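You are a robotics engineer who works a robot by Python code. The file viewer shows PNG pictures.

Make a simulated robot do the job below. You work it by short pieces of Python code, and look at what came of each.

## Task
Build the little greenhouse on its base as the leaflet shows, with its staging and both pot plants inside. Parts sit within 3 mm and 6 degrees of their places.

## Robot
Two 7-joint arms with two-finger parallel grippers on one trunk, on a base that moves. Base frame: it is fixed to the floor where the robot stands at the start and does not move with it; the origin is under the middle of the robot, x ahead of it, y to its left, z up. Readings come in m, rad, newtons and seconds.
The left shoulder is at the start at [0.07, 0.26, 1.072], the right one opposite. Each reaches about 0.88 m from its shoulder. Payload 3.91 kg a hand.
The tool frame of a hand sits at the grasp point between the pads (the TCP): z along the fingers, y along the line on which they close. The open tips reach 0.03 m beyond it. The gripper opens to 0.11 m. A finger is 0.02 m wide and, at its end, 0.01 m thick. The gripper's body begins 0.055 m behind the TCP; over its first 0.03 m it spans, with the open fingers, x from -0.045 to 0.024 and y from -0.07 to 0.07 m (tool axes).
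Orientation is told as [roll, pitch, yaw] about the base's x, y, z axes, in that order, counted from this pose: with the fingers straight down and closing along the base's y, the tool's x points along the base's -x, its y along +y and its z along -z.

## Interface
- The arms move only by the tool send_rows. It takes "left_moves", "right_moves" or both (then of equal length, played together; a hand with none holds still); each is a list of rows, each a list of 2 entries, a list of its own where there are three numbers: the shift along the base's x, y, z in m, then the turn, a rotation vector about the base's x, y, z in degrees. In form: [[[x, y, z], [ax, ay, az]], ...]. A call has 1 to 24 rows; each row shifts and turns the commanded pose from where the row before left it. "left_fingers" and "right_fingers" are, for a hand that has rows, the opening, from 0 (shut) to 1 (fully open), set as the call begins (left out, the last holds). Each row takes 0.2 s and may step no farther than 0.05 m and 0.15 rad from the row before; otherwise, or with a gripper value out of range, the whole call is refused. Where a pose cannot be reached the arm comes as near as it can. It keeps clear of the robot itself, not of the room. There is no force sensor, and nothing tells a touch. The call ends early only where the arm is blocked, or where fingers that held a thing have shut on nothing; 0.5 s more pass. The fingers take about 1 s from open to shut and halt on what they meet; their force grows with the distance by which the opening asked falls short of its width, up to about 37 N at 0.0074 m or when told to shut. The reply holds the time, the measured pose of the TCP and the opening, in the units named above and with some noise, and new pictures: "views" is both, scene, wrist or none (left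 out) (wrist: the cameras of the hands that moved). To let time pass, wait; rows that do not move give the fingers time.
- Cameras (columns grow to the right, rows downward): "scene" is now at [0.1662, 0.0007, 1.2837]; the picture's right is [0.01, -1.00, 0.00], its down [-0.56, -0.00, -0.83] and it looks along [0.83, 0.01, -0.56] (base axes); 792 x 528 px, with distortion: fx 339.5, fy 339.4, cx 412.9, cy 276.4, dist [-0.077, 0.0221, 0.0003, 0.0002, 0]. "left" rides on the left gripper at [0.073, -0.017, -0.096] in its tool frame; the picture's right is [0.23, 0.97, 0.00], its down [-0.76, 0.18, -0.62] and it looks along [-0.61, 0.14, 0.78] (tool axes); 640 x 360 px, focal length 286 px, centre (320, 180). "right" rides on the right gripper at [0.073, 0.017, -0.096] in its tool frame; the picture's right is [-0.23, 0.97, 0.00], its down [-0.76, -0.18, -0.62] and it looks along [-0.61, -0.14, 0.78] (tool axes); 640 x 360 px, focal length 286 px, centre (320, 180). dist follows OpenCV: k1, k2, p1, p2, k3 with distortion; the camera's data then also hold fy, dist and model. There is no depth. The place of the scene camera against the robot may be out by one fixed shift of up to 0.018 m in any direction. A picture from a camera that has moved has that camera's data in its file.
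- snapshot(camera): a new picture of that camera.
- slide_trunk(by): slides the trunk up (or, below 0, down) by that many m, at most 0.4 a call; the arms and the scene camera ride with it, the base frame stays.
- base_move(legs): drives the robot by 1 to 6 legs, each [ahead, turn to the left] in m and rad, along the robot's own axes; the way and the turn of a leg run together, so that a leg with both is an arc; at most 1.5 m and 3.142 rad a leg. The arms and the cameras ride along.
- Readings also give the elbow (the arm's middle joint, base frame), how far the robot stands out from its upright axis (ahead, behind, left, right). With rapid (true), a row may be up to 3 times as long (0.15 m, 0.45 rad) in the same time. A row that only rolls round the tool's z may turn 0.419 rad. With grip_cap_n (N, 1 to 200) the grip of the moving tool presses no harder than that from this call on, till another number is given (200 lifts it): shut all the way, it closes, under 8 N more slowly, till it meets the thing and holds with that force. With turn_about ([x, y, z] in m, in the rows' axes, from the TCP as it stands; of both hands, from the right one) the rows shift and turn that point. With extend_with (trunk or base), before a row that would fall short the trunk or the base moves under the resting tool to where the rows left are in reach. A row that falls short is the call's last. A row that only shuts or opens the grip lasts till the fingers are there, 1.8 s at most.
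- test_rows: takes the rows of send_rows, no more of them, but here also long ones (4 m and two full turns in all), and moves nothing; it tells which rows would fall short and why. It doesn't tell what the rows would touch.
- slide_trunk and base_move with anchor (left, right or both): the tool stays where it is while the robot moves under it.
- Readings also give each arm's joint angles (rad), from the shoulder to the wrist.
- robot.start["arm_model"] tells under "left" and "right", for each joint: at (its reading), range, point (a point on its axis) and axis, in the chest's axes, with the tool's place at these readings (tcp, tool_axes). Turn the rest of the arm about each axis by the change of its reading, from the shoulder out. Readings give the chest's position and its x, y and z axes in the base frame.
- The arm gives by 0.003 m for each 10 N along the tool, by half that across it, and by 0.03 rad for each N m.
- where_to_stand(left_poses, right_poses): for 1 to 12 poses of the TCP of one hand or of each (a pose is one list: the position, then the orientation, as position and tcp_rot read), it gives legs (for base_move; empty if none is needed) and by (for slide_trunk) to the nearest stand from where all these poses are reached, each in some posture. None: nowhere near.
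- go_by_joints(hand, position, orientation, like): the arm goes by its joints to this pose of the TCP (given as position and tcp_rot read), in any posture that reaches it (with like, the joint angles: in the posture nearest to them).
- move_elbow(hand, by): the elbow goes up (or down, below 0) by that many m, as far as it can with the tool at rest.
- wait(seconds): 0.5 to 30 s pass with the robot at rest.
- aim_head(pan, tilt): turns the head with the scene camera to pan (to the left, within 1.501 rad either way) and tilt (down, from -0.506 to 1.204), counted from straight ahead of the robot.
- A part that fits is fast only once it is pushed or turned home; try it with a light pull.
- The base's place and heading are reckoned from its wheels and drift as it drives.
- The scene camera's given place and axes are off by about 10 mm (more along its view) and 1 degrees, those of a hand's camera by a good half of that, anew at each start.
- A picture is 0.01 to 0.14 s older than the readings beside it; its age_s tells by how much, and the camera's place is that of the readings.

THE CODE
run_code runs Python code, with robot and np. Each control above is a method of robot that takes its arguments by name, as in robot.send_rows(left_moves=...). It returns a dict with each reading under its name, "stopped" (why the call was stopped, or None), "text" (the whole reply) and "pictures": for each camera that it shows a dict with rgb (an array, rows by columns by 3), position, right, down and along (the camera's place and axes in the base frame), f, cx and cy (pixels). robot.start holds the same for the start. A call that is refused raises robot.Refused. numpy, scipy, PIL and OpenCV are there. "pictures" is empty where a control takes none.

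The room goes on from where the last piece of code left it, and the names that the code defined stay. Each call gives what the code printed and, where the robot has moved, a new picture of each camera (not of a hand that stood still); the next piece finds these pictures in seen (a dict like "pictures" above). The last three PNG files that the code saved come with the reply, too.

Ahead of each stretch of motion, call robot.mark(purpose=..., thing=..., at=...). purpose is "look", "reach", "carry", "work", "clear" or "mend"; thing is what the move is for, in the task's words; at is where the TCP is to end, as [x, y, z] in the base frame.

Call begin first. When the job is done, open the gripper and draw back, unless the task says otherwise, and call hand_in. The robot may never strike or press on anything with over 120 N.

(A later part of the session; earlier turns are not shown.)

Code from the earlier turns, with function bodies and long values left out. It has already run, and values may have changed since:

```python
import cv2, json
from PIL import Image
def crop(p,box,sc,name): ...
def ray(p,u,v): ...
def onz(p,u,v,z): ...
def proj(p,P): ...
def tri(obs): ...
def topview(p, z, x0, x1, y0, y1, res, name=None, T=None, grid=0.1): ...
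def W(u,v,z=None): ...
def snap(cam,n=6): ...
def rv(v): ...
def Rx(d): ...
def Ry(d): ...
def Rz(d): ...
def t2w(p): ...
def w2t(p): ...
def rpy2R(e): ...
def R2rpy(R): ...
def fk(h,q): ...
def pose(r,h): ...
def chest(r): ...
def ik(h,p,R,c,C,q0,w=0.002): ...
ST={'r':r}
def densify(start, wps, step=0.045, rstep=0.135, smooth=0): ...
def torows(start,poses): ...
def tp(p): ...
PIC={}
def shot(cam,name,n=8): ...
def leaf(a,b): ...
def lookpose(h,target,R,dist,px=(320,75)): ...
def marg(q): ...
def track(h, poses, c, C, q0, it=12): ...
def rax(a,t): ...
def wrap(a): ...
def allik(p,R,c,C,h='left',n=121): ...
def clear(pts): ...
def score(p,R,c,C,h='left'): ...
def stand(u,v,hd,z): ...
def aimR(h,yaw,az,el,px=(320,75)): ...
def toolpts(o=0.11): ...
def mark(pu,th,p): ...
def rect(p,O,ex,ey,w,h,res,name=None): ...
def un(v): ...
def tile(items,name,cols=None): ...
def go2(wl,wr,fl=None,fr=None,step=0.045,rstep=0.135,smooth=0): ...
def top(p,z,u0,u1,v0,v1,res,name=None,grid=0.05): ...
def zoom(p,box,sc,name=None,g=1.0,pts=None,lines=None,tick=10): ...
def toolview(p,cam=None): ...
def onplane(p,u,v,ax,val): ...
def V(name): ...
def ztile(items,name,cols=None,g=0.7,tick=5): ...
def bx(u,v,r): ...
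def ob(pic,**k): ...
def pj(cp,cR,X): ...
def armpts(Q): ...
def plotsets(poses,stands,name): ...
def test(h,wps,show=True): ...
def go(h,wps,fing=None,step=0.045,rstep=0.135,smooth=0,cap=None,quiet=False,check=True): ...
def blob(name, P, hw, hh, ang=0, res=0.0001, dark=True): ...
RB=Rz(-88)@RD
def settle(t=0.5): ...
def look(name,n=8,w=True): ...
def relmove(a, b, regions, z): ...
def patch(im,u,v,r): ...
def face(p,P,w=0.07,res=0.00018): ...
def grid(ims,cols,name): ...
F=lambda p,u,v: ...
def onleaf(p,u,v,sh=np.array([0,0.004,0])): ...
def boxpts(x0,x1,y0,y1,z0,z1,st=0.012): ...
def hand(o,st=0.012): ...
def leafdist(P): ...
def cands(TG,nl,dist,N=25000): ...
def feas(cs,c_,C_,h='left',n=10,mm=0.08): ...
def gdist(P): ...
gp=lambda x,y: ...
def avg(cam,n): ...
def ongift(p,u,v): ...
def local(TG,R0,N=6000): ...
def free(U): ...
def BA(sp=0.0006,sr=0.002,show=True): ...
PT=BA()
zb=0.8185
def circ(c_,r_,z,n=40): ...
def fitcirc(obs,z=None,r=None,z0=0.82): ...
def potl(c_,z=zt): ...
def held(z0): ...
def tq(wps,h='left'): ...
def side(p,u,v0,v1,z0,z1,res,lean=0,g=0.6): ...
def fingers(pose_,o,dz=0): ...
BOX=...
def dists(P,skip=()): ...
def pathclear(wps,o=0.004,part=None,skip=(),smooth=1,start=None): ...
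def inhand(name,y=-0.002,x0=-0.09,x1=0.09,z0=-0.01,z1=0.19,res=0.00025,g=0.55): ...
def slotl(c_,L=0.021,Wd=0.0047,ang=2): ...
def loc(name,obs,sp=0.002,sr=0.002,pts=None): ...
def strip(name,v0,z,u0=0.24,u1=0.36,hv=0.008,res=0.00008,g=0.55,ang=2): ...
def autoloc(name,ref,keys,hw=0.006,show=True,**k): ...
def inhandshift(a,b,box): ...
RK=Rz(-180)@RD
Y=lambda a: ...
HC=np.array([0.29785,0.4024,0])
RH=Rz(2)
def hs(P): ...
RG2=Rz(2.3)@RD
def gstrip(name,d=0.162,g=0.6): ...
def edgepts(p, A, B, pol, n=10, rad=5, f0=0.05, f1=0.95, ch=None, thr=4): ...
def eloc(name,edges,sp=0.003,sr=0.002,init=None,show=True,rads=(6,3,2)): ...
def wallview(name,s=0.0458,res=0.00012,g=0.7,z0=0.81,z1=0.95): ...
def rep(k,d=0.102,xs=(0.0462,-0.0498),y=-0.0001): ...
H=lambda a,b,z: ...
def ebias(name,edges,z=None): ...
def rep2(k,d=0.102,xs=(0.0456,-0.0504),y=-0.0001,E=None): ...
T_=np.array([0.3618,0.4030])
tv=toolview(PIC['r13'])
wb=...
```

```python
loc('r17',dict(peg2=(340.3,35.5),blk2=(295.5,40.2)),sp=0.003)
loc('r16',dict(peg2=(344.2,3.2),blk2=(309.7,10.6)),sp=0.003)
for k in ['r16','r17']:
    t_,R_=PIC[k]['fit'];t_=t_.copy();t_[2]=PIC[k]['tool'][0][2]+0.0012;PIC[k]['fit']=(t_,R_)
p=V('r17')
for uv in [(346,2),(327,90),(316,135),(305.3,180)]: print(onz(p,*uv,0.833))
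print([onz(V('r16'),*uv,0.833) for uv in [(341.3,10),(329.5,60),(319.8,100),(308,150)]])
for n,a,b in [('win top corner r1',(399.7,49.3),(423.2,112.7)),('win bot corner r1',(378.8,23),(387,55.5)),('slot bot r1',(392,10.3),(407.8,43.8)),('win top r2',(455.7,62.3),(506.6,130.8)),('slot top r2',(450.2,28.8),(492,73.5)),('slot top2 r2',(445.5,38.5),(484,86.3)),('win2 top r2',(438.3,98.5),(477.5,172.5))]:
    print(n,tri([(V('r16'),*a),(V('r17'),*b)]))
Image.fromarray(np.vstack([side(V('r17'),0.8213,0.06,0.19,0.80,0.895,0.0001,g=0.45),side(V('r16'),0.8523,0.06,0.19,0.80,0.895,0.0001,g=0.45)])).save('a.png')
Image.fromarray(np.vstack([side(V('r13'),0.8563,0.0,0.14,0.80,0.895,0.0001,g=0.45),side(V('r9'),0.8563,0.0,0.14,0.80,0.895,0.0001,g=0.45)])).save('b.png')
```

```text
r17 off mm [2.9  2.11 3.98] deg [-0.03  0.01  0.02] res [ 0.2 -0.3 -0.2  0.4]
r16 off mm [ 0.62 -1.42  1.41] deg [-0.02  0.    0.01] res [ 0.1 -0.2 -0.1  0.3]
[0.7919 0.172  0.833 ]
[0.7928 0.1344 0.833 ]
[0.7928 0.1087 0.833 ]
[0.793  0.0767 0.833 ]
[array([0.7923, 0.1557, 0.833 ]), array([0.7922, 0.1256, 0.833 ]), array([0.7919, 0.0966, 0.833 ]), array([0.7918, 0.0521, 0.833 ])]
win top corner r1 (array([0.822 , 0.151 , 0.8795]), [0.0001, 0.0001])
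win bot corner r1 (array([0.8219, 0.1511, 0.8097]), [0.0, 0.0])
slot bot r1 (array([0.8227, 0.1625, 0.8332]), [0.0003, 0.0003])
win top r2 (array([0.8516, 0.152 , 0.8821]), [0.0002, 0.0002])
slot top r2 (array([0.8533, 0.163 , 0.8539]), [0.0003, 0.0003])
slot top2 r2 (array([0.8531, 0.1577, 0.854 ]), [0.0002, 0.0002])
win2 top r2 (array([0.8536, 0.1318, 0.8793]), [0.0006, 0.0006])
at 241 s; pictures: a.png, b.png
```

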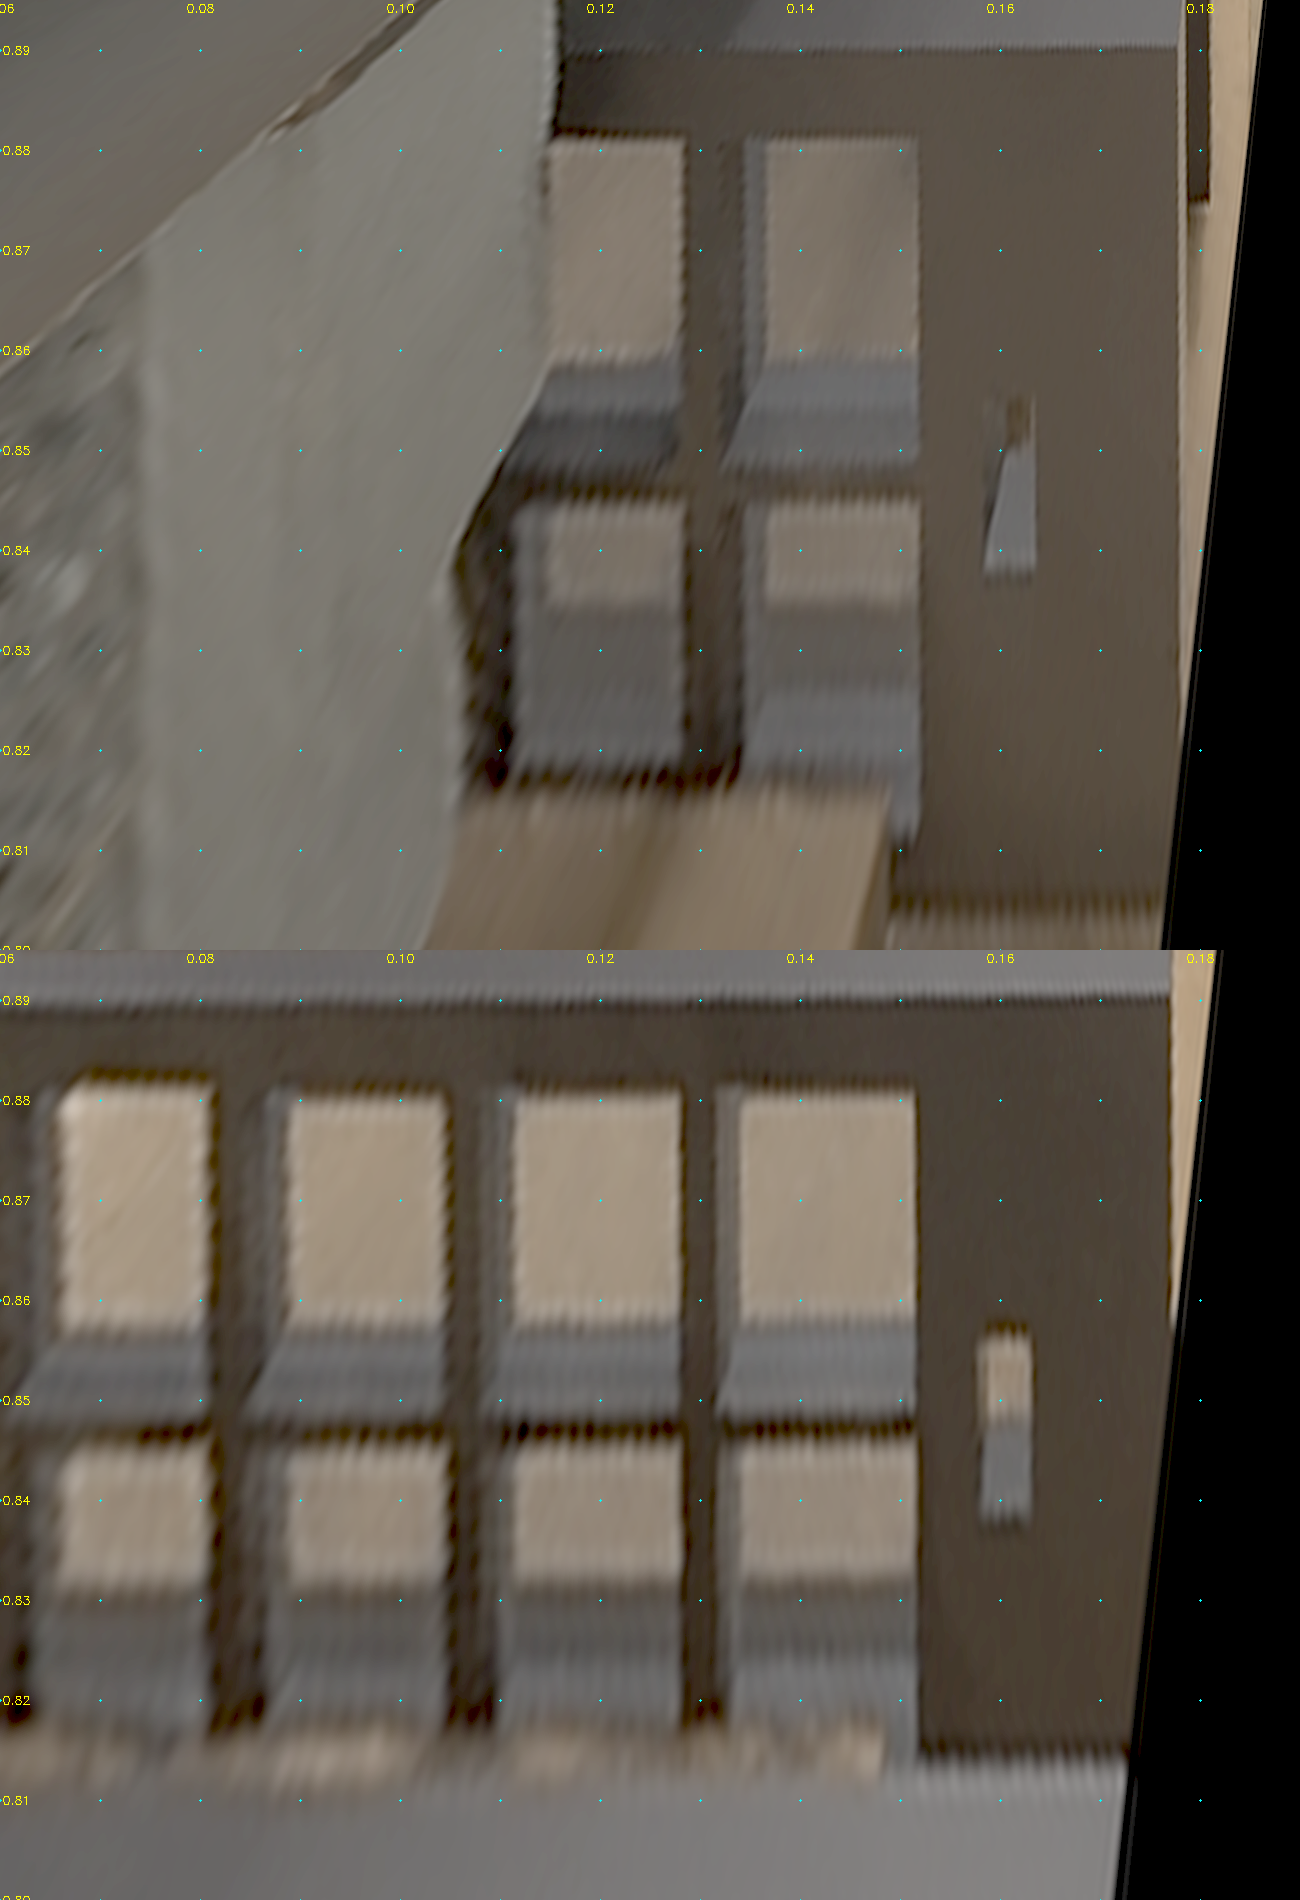

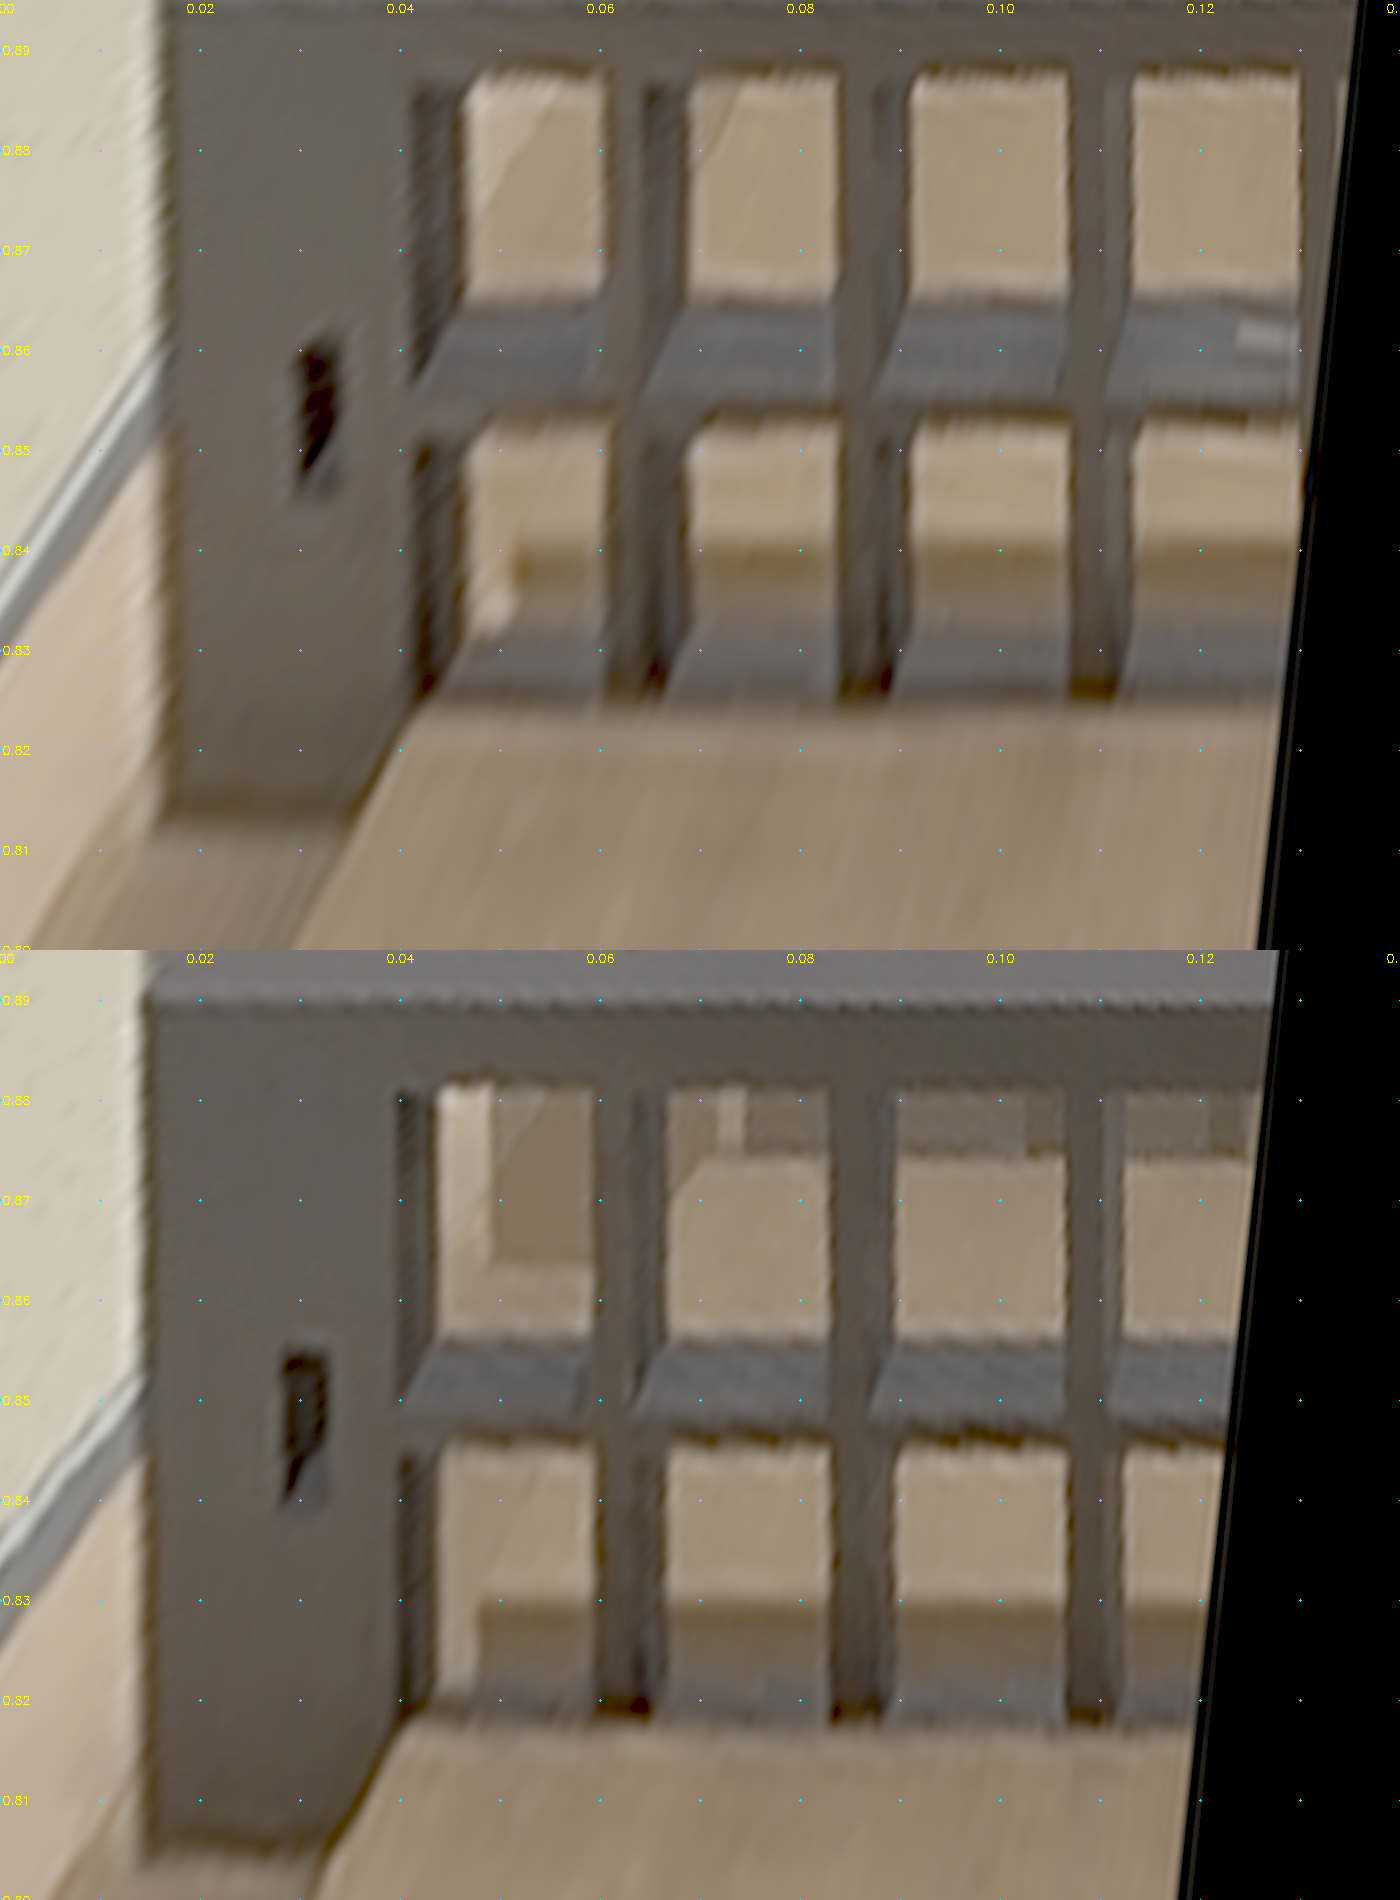

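```python
G_=np.array([0.7897,0.109,0.851])
go('left',[(G_,RK)],step=0.007)
look('r18');print((PIC['r18']['tool'][0]-PIC['r18']['cmd'][0])*1000)
zoom(V('r18'),(270,0,400,200),6,'b.png',g=0.55,pts=np.array([PT[k] for k in ['peg1','peg2','rg1','rg2','rf1a','blk1','blk2']]))
tv=toolview(PIC['r18'])
im=rect(tv,np.array([-0.06,-0.015,0.018]),np.array([1.,0,0]),np.array([0,1,0]),0.13,0.03,0.0001);im=(255*(im/255.)**0.5).astype('u1').copy();cv2.line(im,(0,150),(1300,150),(0,255,255));Image.fromarray(im).save('a.png')
```

```text
left cmd [0.7897 0.109  0.851 ] err mm [ 1.9 -0.8 -0.3] deg [-0.11 -0.06 -0.11] open 0.0159 q [1.075, 0.271, -2.114, 1.759, -0.974, -0.588, 0.778] elb [0.72 0.31 1.23] chest z 1.4211
[ 1.8385 -0.7276 -0.3   ]
at 243 s; pictures: scene, left, b.png, a.png
```

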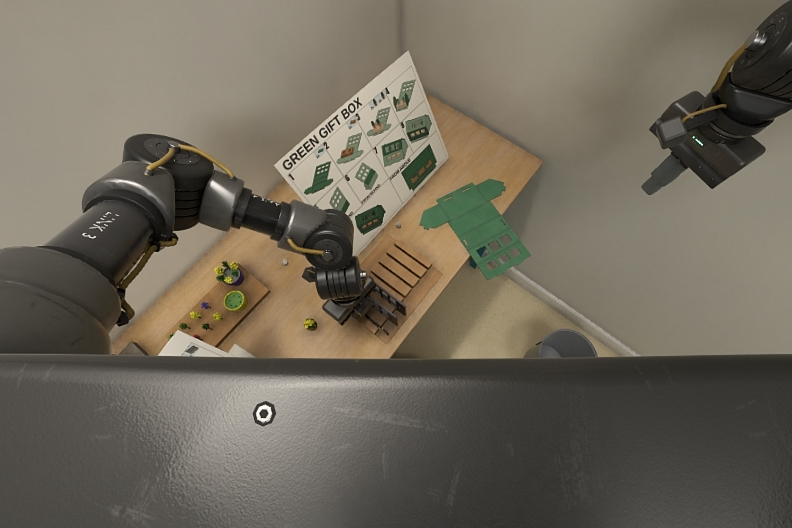

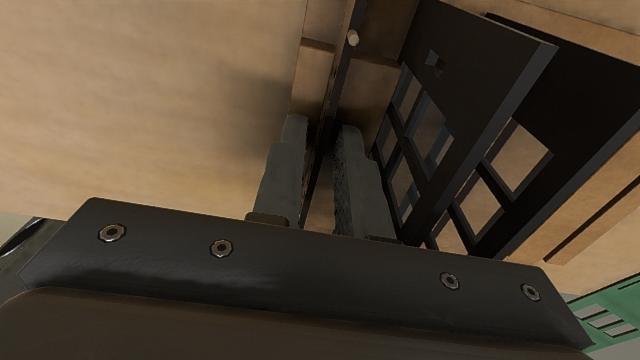

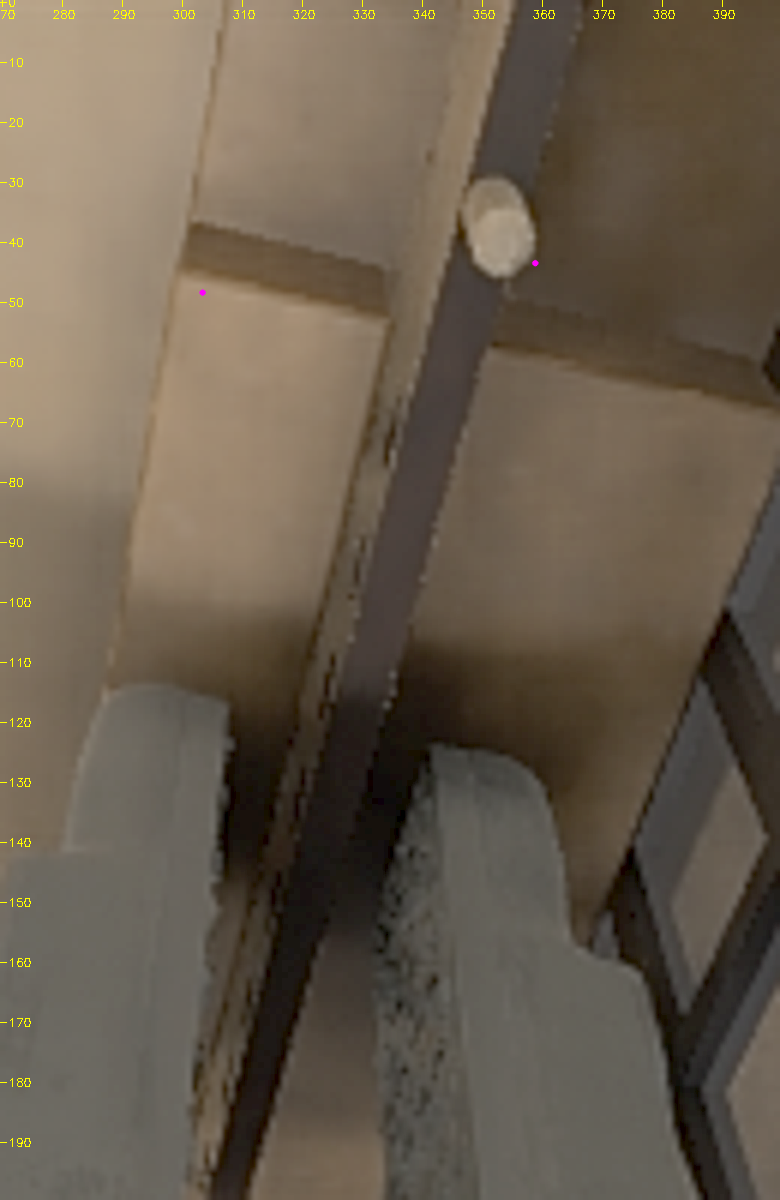

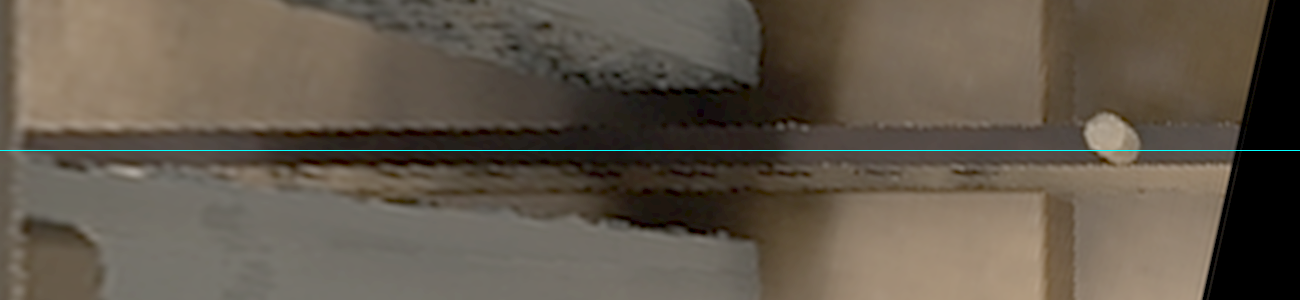

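```python
G_=np.array([0.7901,0.109,0.8505])
go('left',[(G_,RK)],fing=0,cap=25)
shot('left','r19',4)
o=ST['r']['left_opening'];assert 0.002<o<0.005
BOX.pop('ridge')
mark('carry','ridge',H(-14,0,1.009))
go('left',[(G_+[0,0,0.02],RK)],step=0.01)
shot('left','r20',4)
RID=boxpts(-0.095,0.067,-0.002,0.002,0.010,0.046)
wc=[(G_+[-0.003,0.003,0.10],RK),(np.array([0.775,0.17,1.02]),Y(-165)),(np.array([0.73,0.30,1.06]),Y(-120)),(np.array([0.62,0.39,1.065]),RB),(np.array([0.42,0.407,1.06]),RB),(H(-14,0,1.045),RB)]
pathclear(wc,0.004,RID,skip=('rack',));print(tq(wc))
ztile([(V(k),(310,0,380,130),7) for k in ['r18','r19','r20']],'a.png',g=0.55)
```

```text
left cmd [0.7901 0.109  0.8505] err mm [ 1.7 -0.5  0.2] deg [ 0.   -0.06  0.  ] open 0.0029 q [1.075, 0.271, -2.112, 1.758, -0.974, -0.588, 0.778] elb [0.72 0.31 1.23] chest z 1.421
left cmd [0.7901 0.109  0.8705] err mm [ 1.7 -0.1 -2. ] deg [0.11 0.   0.06] open 0.0029 q [1.107, 0.278, -2.098, 1.822, -1.026, -0.59, 0.84] elb [0.72 0.31 1.24] chest z 1.421
  clear roof1 11.8 at [0.79 0.11 0.88]
  clear hgab2 20.0 at [0.284 0.402 1.045]
  clear hgab1 20.0 at [0.284 0.402 1.045]
  clear table 33.4 at [0.79 0.11 0.88]
ok
at 245 s; pictures: scene, left, a.png
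```

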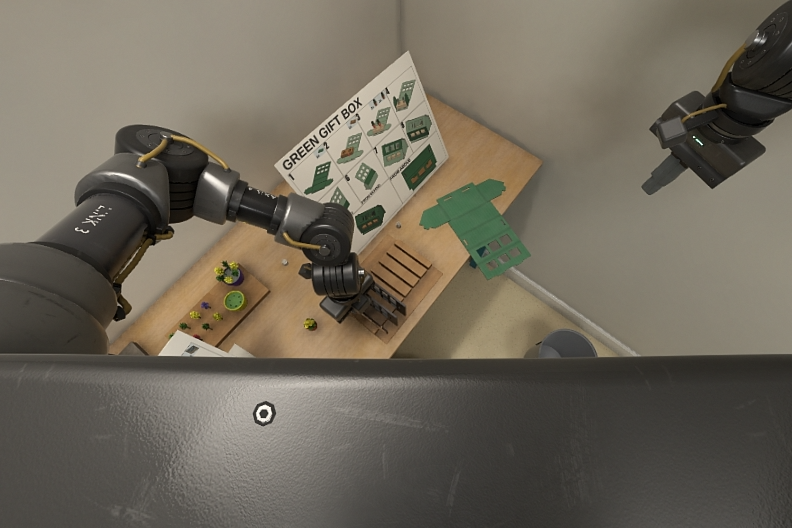

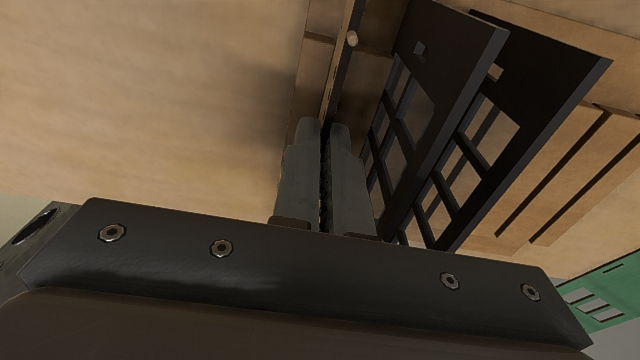

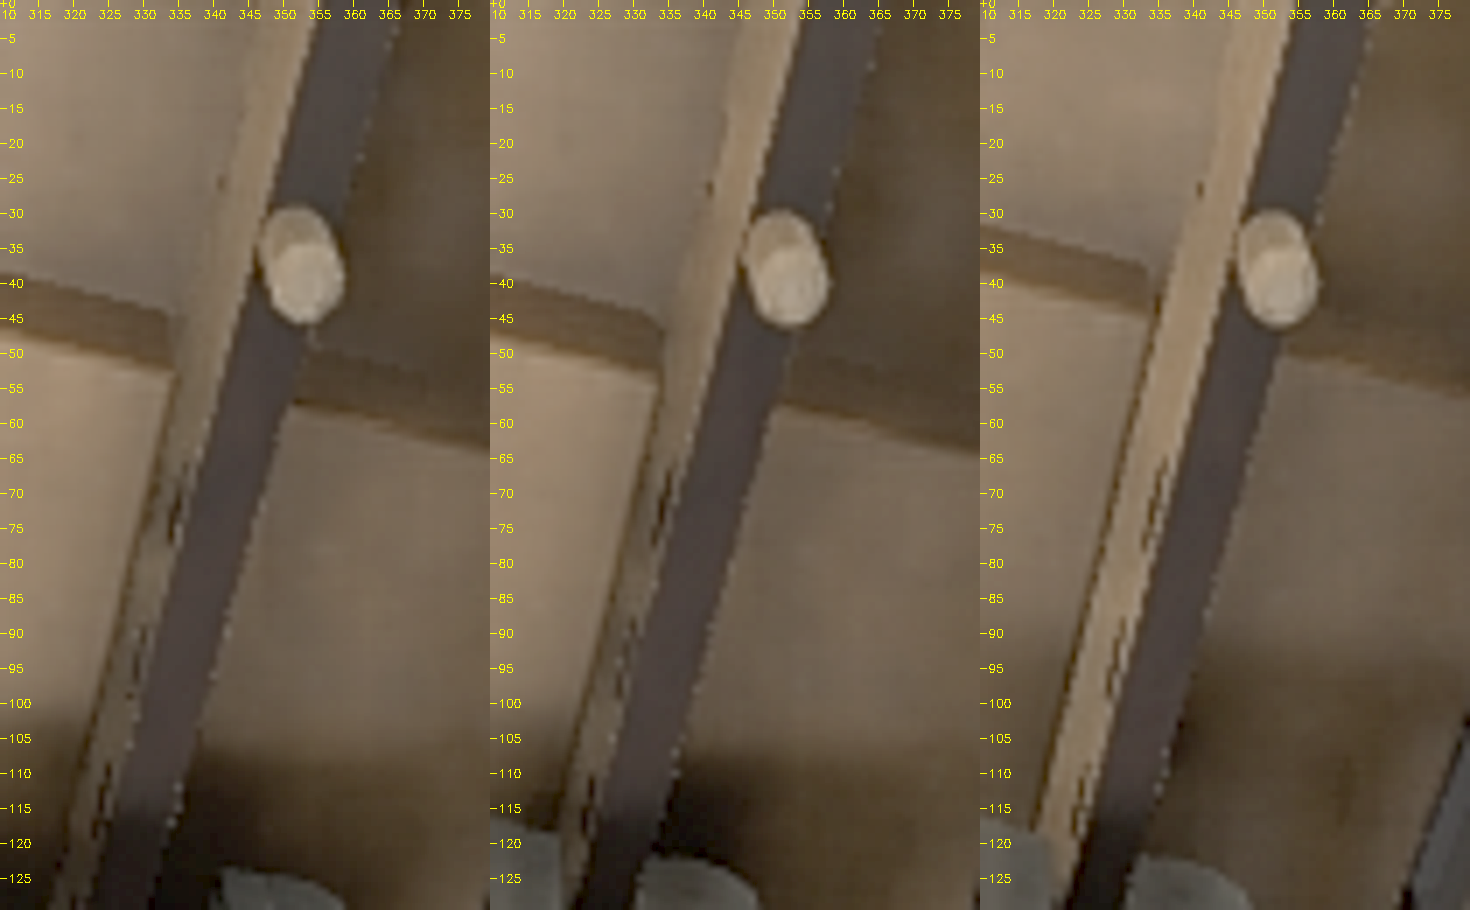

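```python
go('left',wc,smooth=1,step=0.04)
look('k1');print((PIC['k1']['tool'][0]-PIC['k1']['cmd'][0])*1000)
zoom(V('k1'),(200,0,500,200),5,'b.png',g=0.65,pts=np.array([PT[k] for k in ['Smm','Smp','Spm','Spp']]+[H(a,b,0.9581) for a in(-68,-64,64,68) for b in (-33.3,33.3)]))
```

```text
left cmd [0.2839 0.4019 1.045 ] err mm [ 0.4 -4.2 -1.8] deg [-0.11 -0.   -0.21] open 0.0029 q [1.574, 2.094, -2.019, 1.82, -1.138, -0.108, 0.644] elb [0.17 0.22 1.41] chest z 1.4236
[ 0.2992 -3.5095 -2.9   ]
at 251 s; pictures: scene, left, b.png
```

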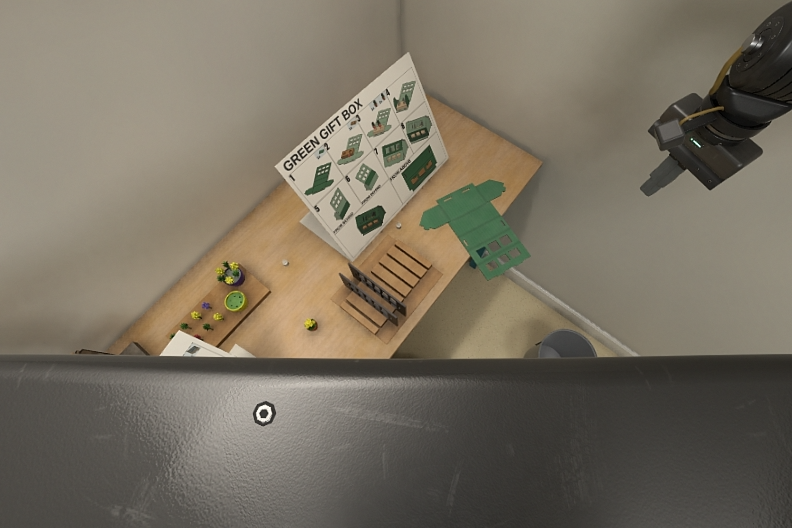

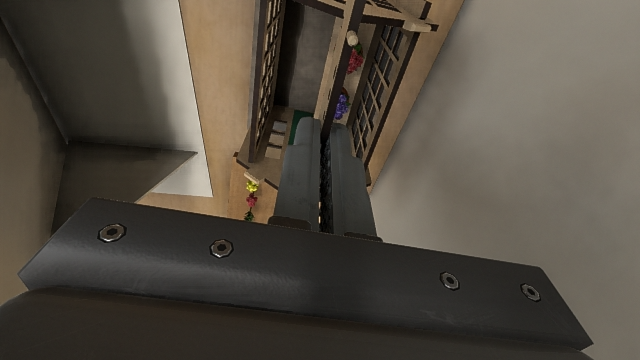

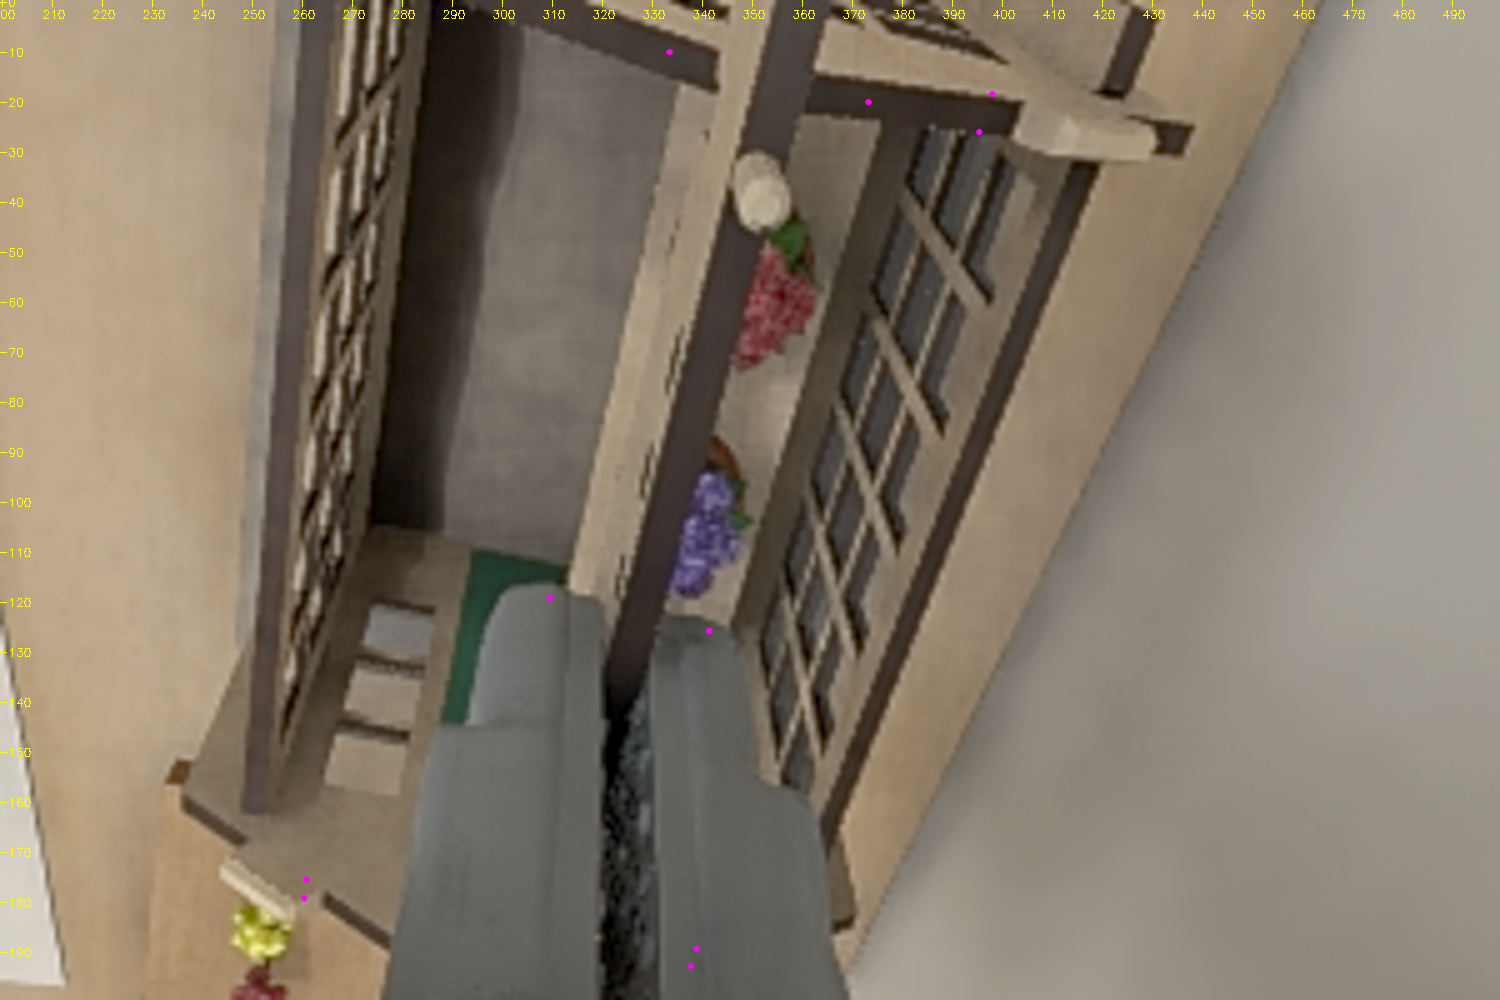

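```python
HC0=HC.copy();HC=HC0+RH@[0,0.00055,0]
ZA=0.9805;ZW=0.9385
zs=lambda s: ZA-0.0007*abs(s)
eu,ev=RH[:,0],RH[:,1]
def wallE(s,u0=-58,u1=58,n=10): return [(H(u0,s*48+d*2,ZW),H(u1,s*48+d*2,ZW),d*ev,dict(n=n,f0=0,f1=1,thr=3)) for d in(-1,1)]
def gabE(a,s0,s1,n=5): return [(H(a*66+d*2,s0,zs(s0)),H(a*66+d*2,s1,zs(s1)),d*eu,dict(n=n,f0=0,f1=1,thr=3)) for d in(-1,1)]
def gabline(a,d):
    pr=[(-60,zb),(-60,zs(60))];c,s=np.cos(np.radians(35)),np.sin(np.radians(35))
    tab=[(46.6,zs(46.6)),(46.6+7*s,zs(46.6)+0.007*c),(33.4+7*s,zs(33.4)+0.007*c),(33.4,zs(33.4)),(3.5,zs(3.5)),(2.3,0.9755),(2.3,0.9688)]
    pr+=[(-x,z) for x,z in tab]+tab[::-1]+[(60,zs(60)),(60,zb)]
    return [H(a*66+d*2,x,z) for x,z in pr]
HOUSE=[gabline(a,d) for a in(-1,1) for d in(-1,1)]+[[H(u,s*48+d*2,ZW) for u,d in((-78,-1),(78,-1),(78,1),(-78,1),(-78,-1))] for s in(-1,1)]
EK=wallE(-1,-45,58)+wallE(1,-55,58)+gabE(-1,-20,-8)+gabE(-1,15,30)+gabE(1,-31,-25,3)+gabE(1,-58,-51,3)
def rep3(k,E=EK,pts=((0.0525,0.0002,0.045),(-0.0795,0.0002,0.045)),**kw):
    eloc(k,E,**kw);t_,R_=PIC[k]['fit'];print('   reading',((PIC[k]['tool'][0]-PIC[k]['cmd'][0])*1000).round(1),'tcp',hs(t_),'pts',*[hs(t_+R_@np.array(x)) for x in pts])
rep3('k1')
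zoom(V('k1'),(200,0,500,200),5,'b.png',g=0.65,lines=[HOUSE])
tv=toolview(PIC['k1'])
def ttop(name,d,x0=-0.02,x1=0.07,y0=-0.015,y1=0.015,res=0.00006,g=0.55):
    im=rect(toolview(PIC[name]),np.array([x0,y0,d]),np.array([1.,0,0]),np.array([0,1.,0]),x1-x0,y1-y0,res);im=(255*(im/255.)**g).astype('u1').copy()
    for y in np.arange(np.ceil(y0*500)*2,y1*1000,2):
        r=int(round((y1-y/1000)/res));cv2.putText(im,'%d'%y,(2,r+4),0,0.4,(255,255,0))
        for x in np.arange(np.ceil(x0*500)*2,x1*1000,2): cv2.circle(im,(int(round((x/1000-x0)/res)),r),1 if (x%10 and y) else 2,(0,255,255),-1)
    for x in np.arange(np.ceil(x0*100)*10,x1*1000,10): cv2.putText(im,'%d'%x,(int((x/1000-x0)/res)-8,12),0,0.4,(255,255,0))
    return im
Image.fromarray(np.vstack([ttop('r19',0.019),ttop('k1',0.019),ttop('k1',0.065)])).save('a.png')
```

```text
k1 off mm [-0.65 -2.35 -6.49] deg [-0.14 -1.31 -0.23] n 64 med res 0.39
   reading [ 0.3 -3.5 -2.9] tcp [ -14.73   -2.88 1038.51] pts [-66.19  -2.62 992.32] [ 65.77  -3.14 995.33]
at 251 s; pictures: b.png, a.png
```

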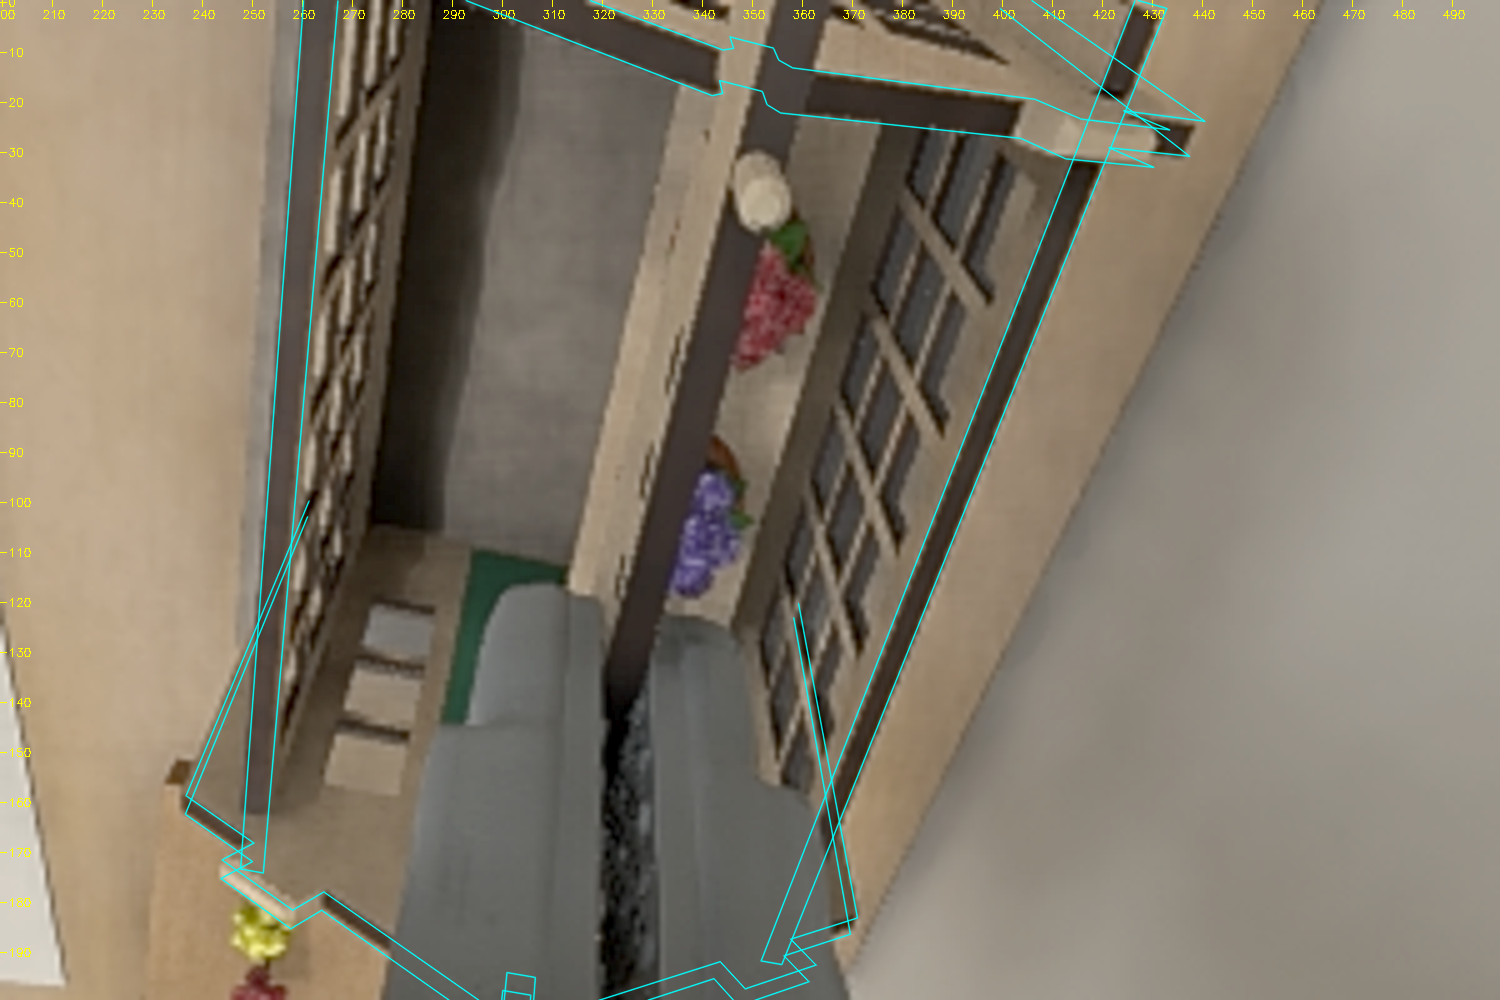

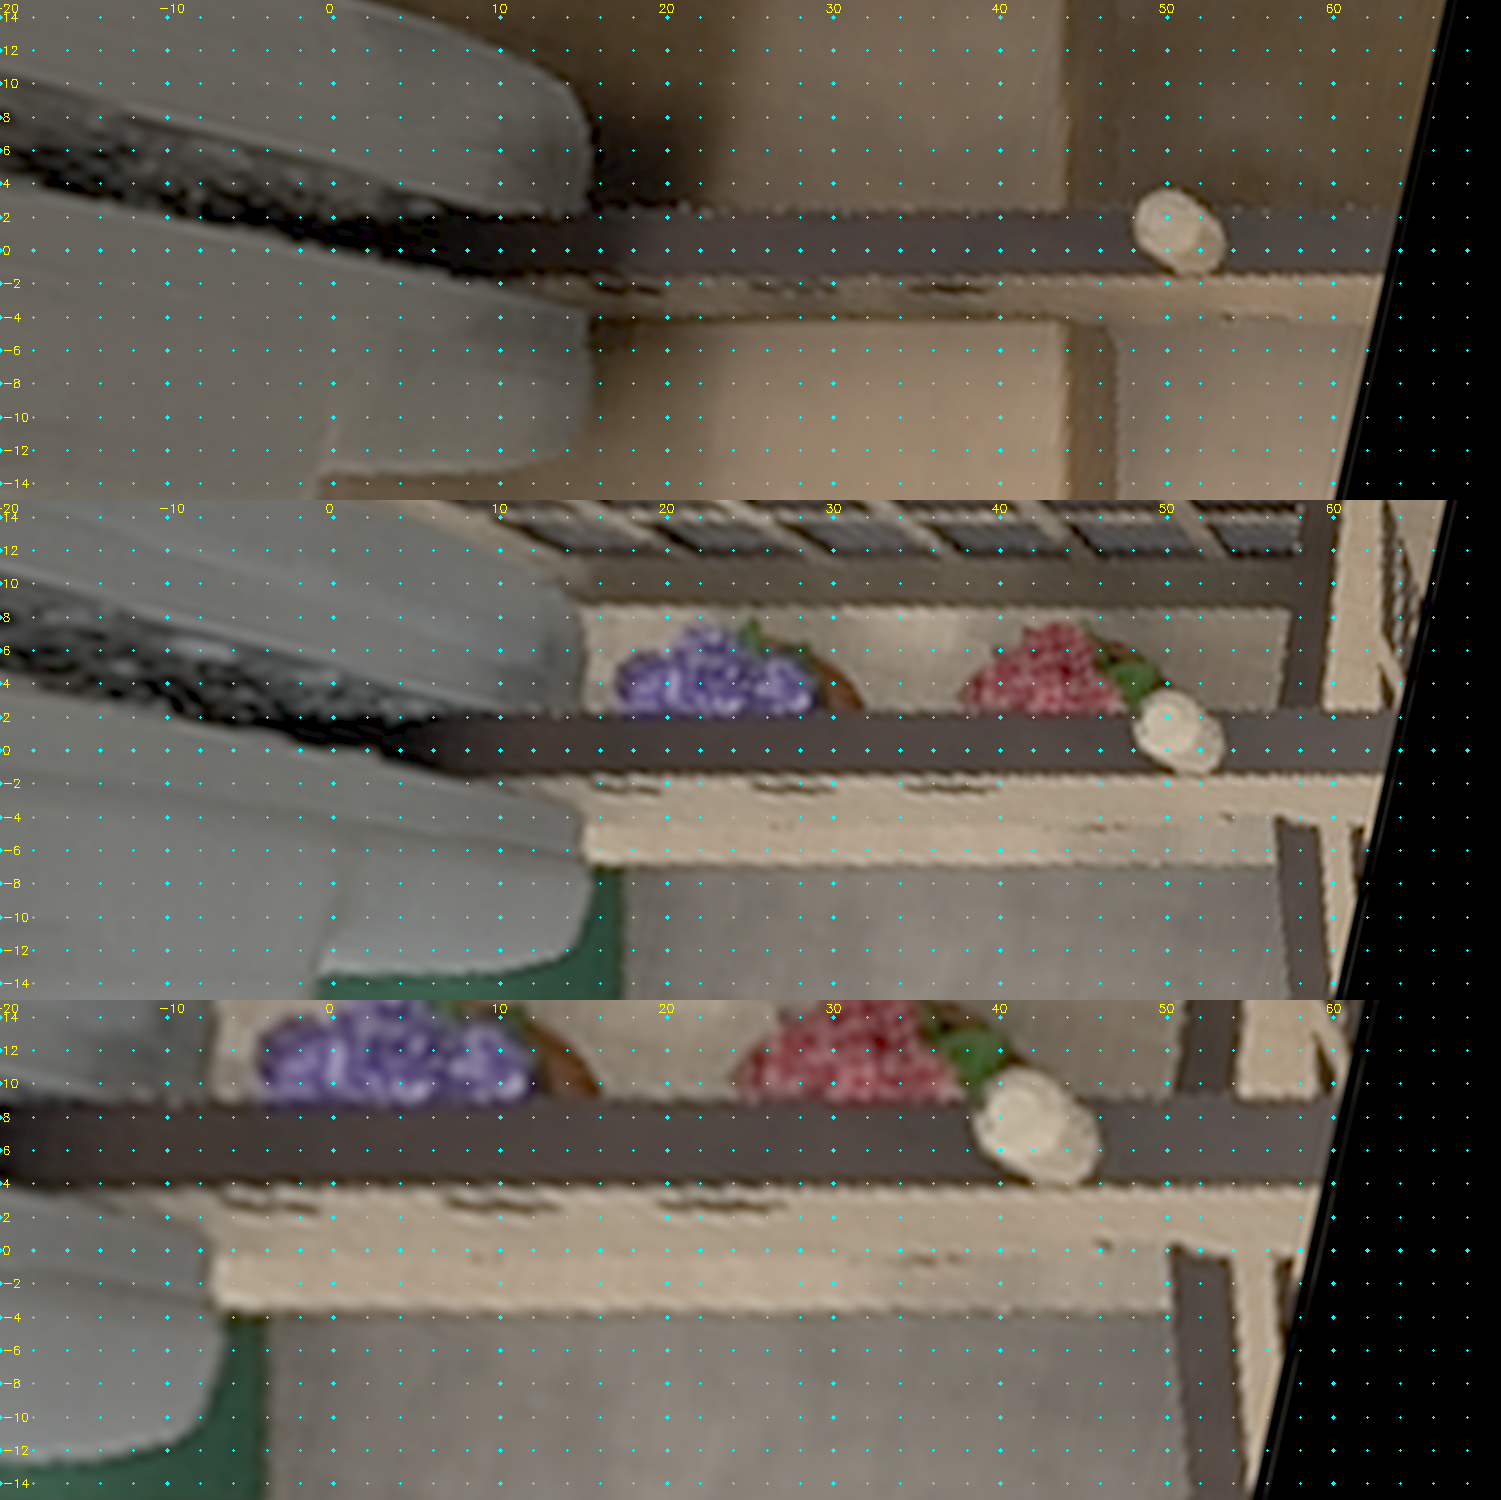

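```python
RB2=Rz(0.2)@RB
T_=np.array([0.2832,0.4040])
go('left',[(np.r_[T_,1.030],RB2)],step=0.006)
look('k2')
RP=((0.0515,0.0004,0.045),(-0.0805,0.0004,0.045))
rep3('k2',pts=RP);rep3('k2',pts=RP,sr=0.0007)
zoom(V('k2'),(200,0,500,220),5,'b.png',g=0.65,lines=[HOUSE])
Image.fromarray(np.vstack([ttop('k2',0.045),ttop('k2',0.050)])).save('a.png')
```

```text
left cmd [0.2832 0.404  1.03  ] err mm [-0.6 -2.5 -1.8] deg [-0.23 -0.01 -0.41] open 0.0029 q [1.592, 2.072, -2.086, 1.785, -1.089, -0.11, 0.628] elb [0.18 0.23 1.4 ] chest z 1.4248
k2 off mm [ 0.24 -2.02 -4.83] deg [-0.2  -0.29  0.05] n 59 med res 0.2
   reading [-0.6 -2.3 -2. ] tcp [ -14.41   -0.46 1025.17] pts [-65.69  -0.45 979.91] [ 66.31   0.12 980.56]
k2 off mm [ 0.37 -2.36 -4.26] deg [-0.16 -0.05  0.13] n 55 med res 0.19
   reading [-0.6 -2.3 -2. ] tcp [ -14.3    -0.81 1025.74] pts [-65.76  -0.83 980.7 ] [ 66.24  -0.07 980.8 ]
at 252 s; pictures: scene, left, b.png, a.png
```

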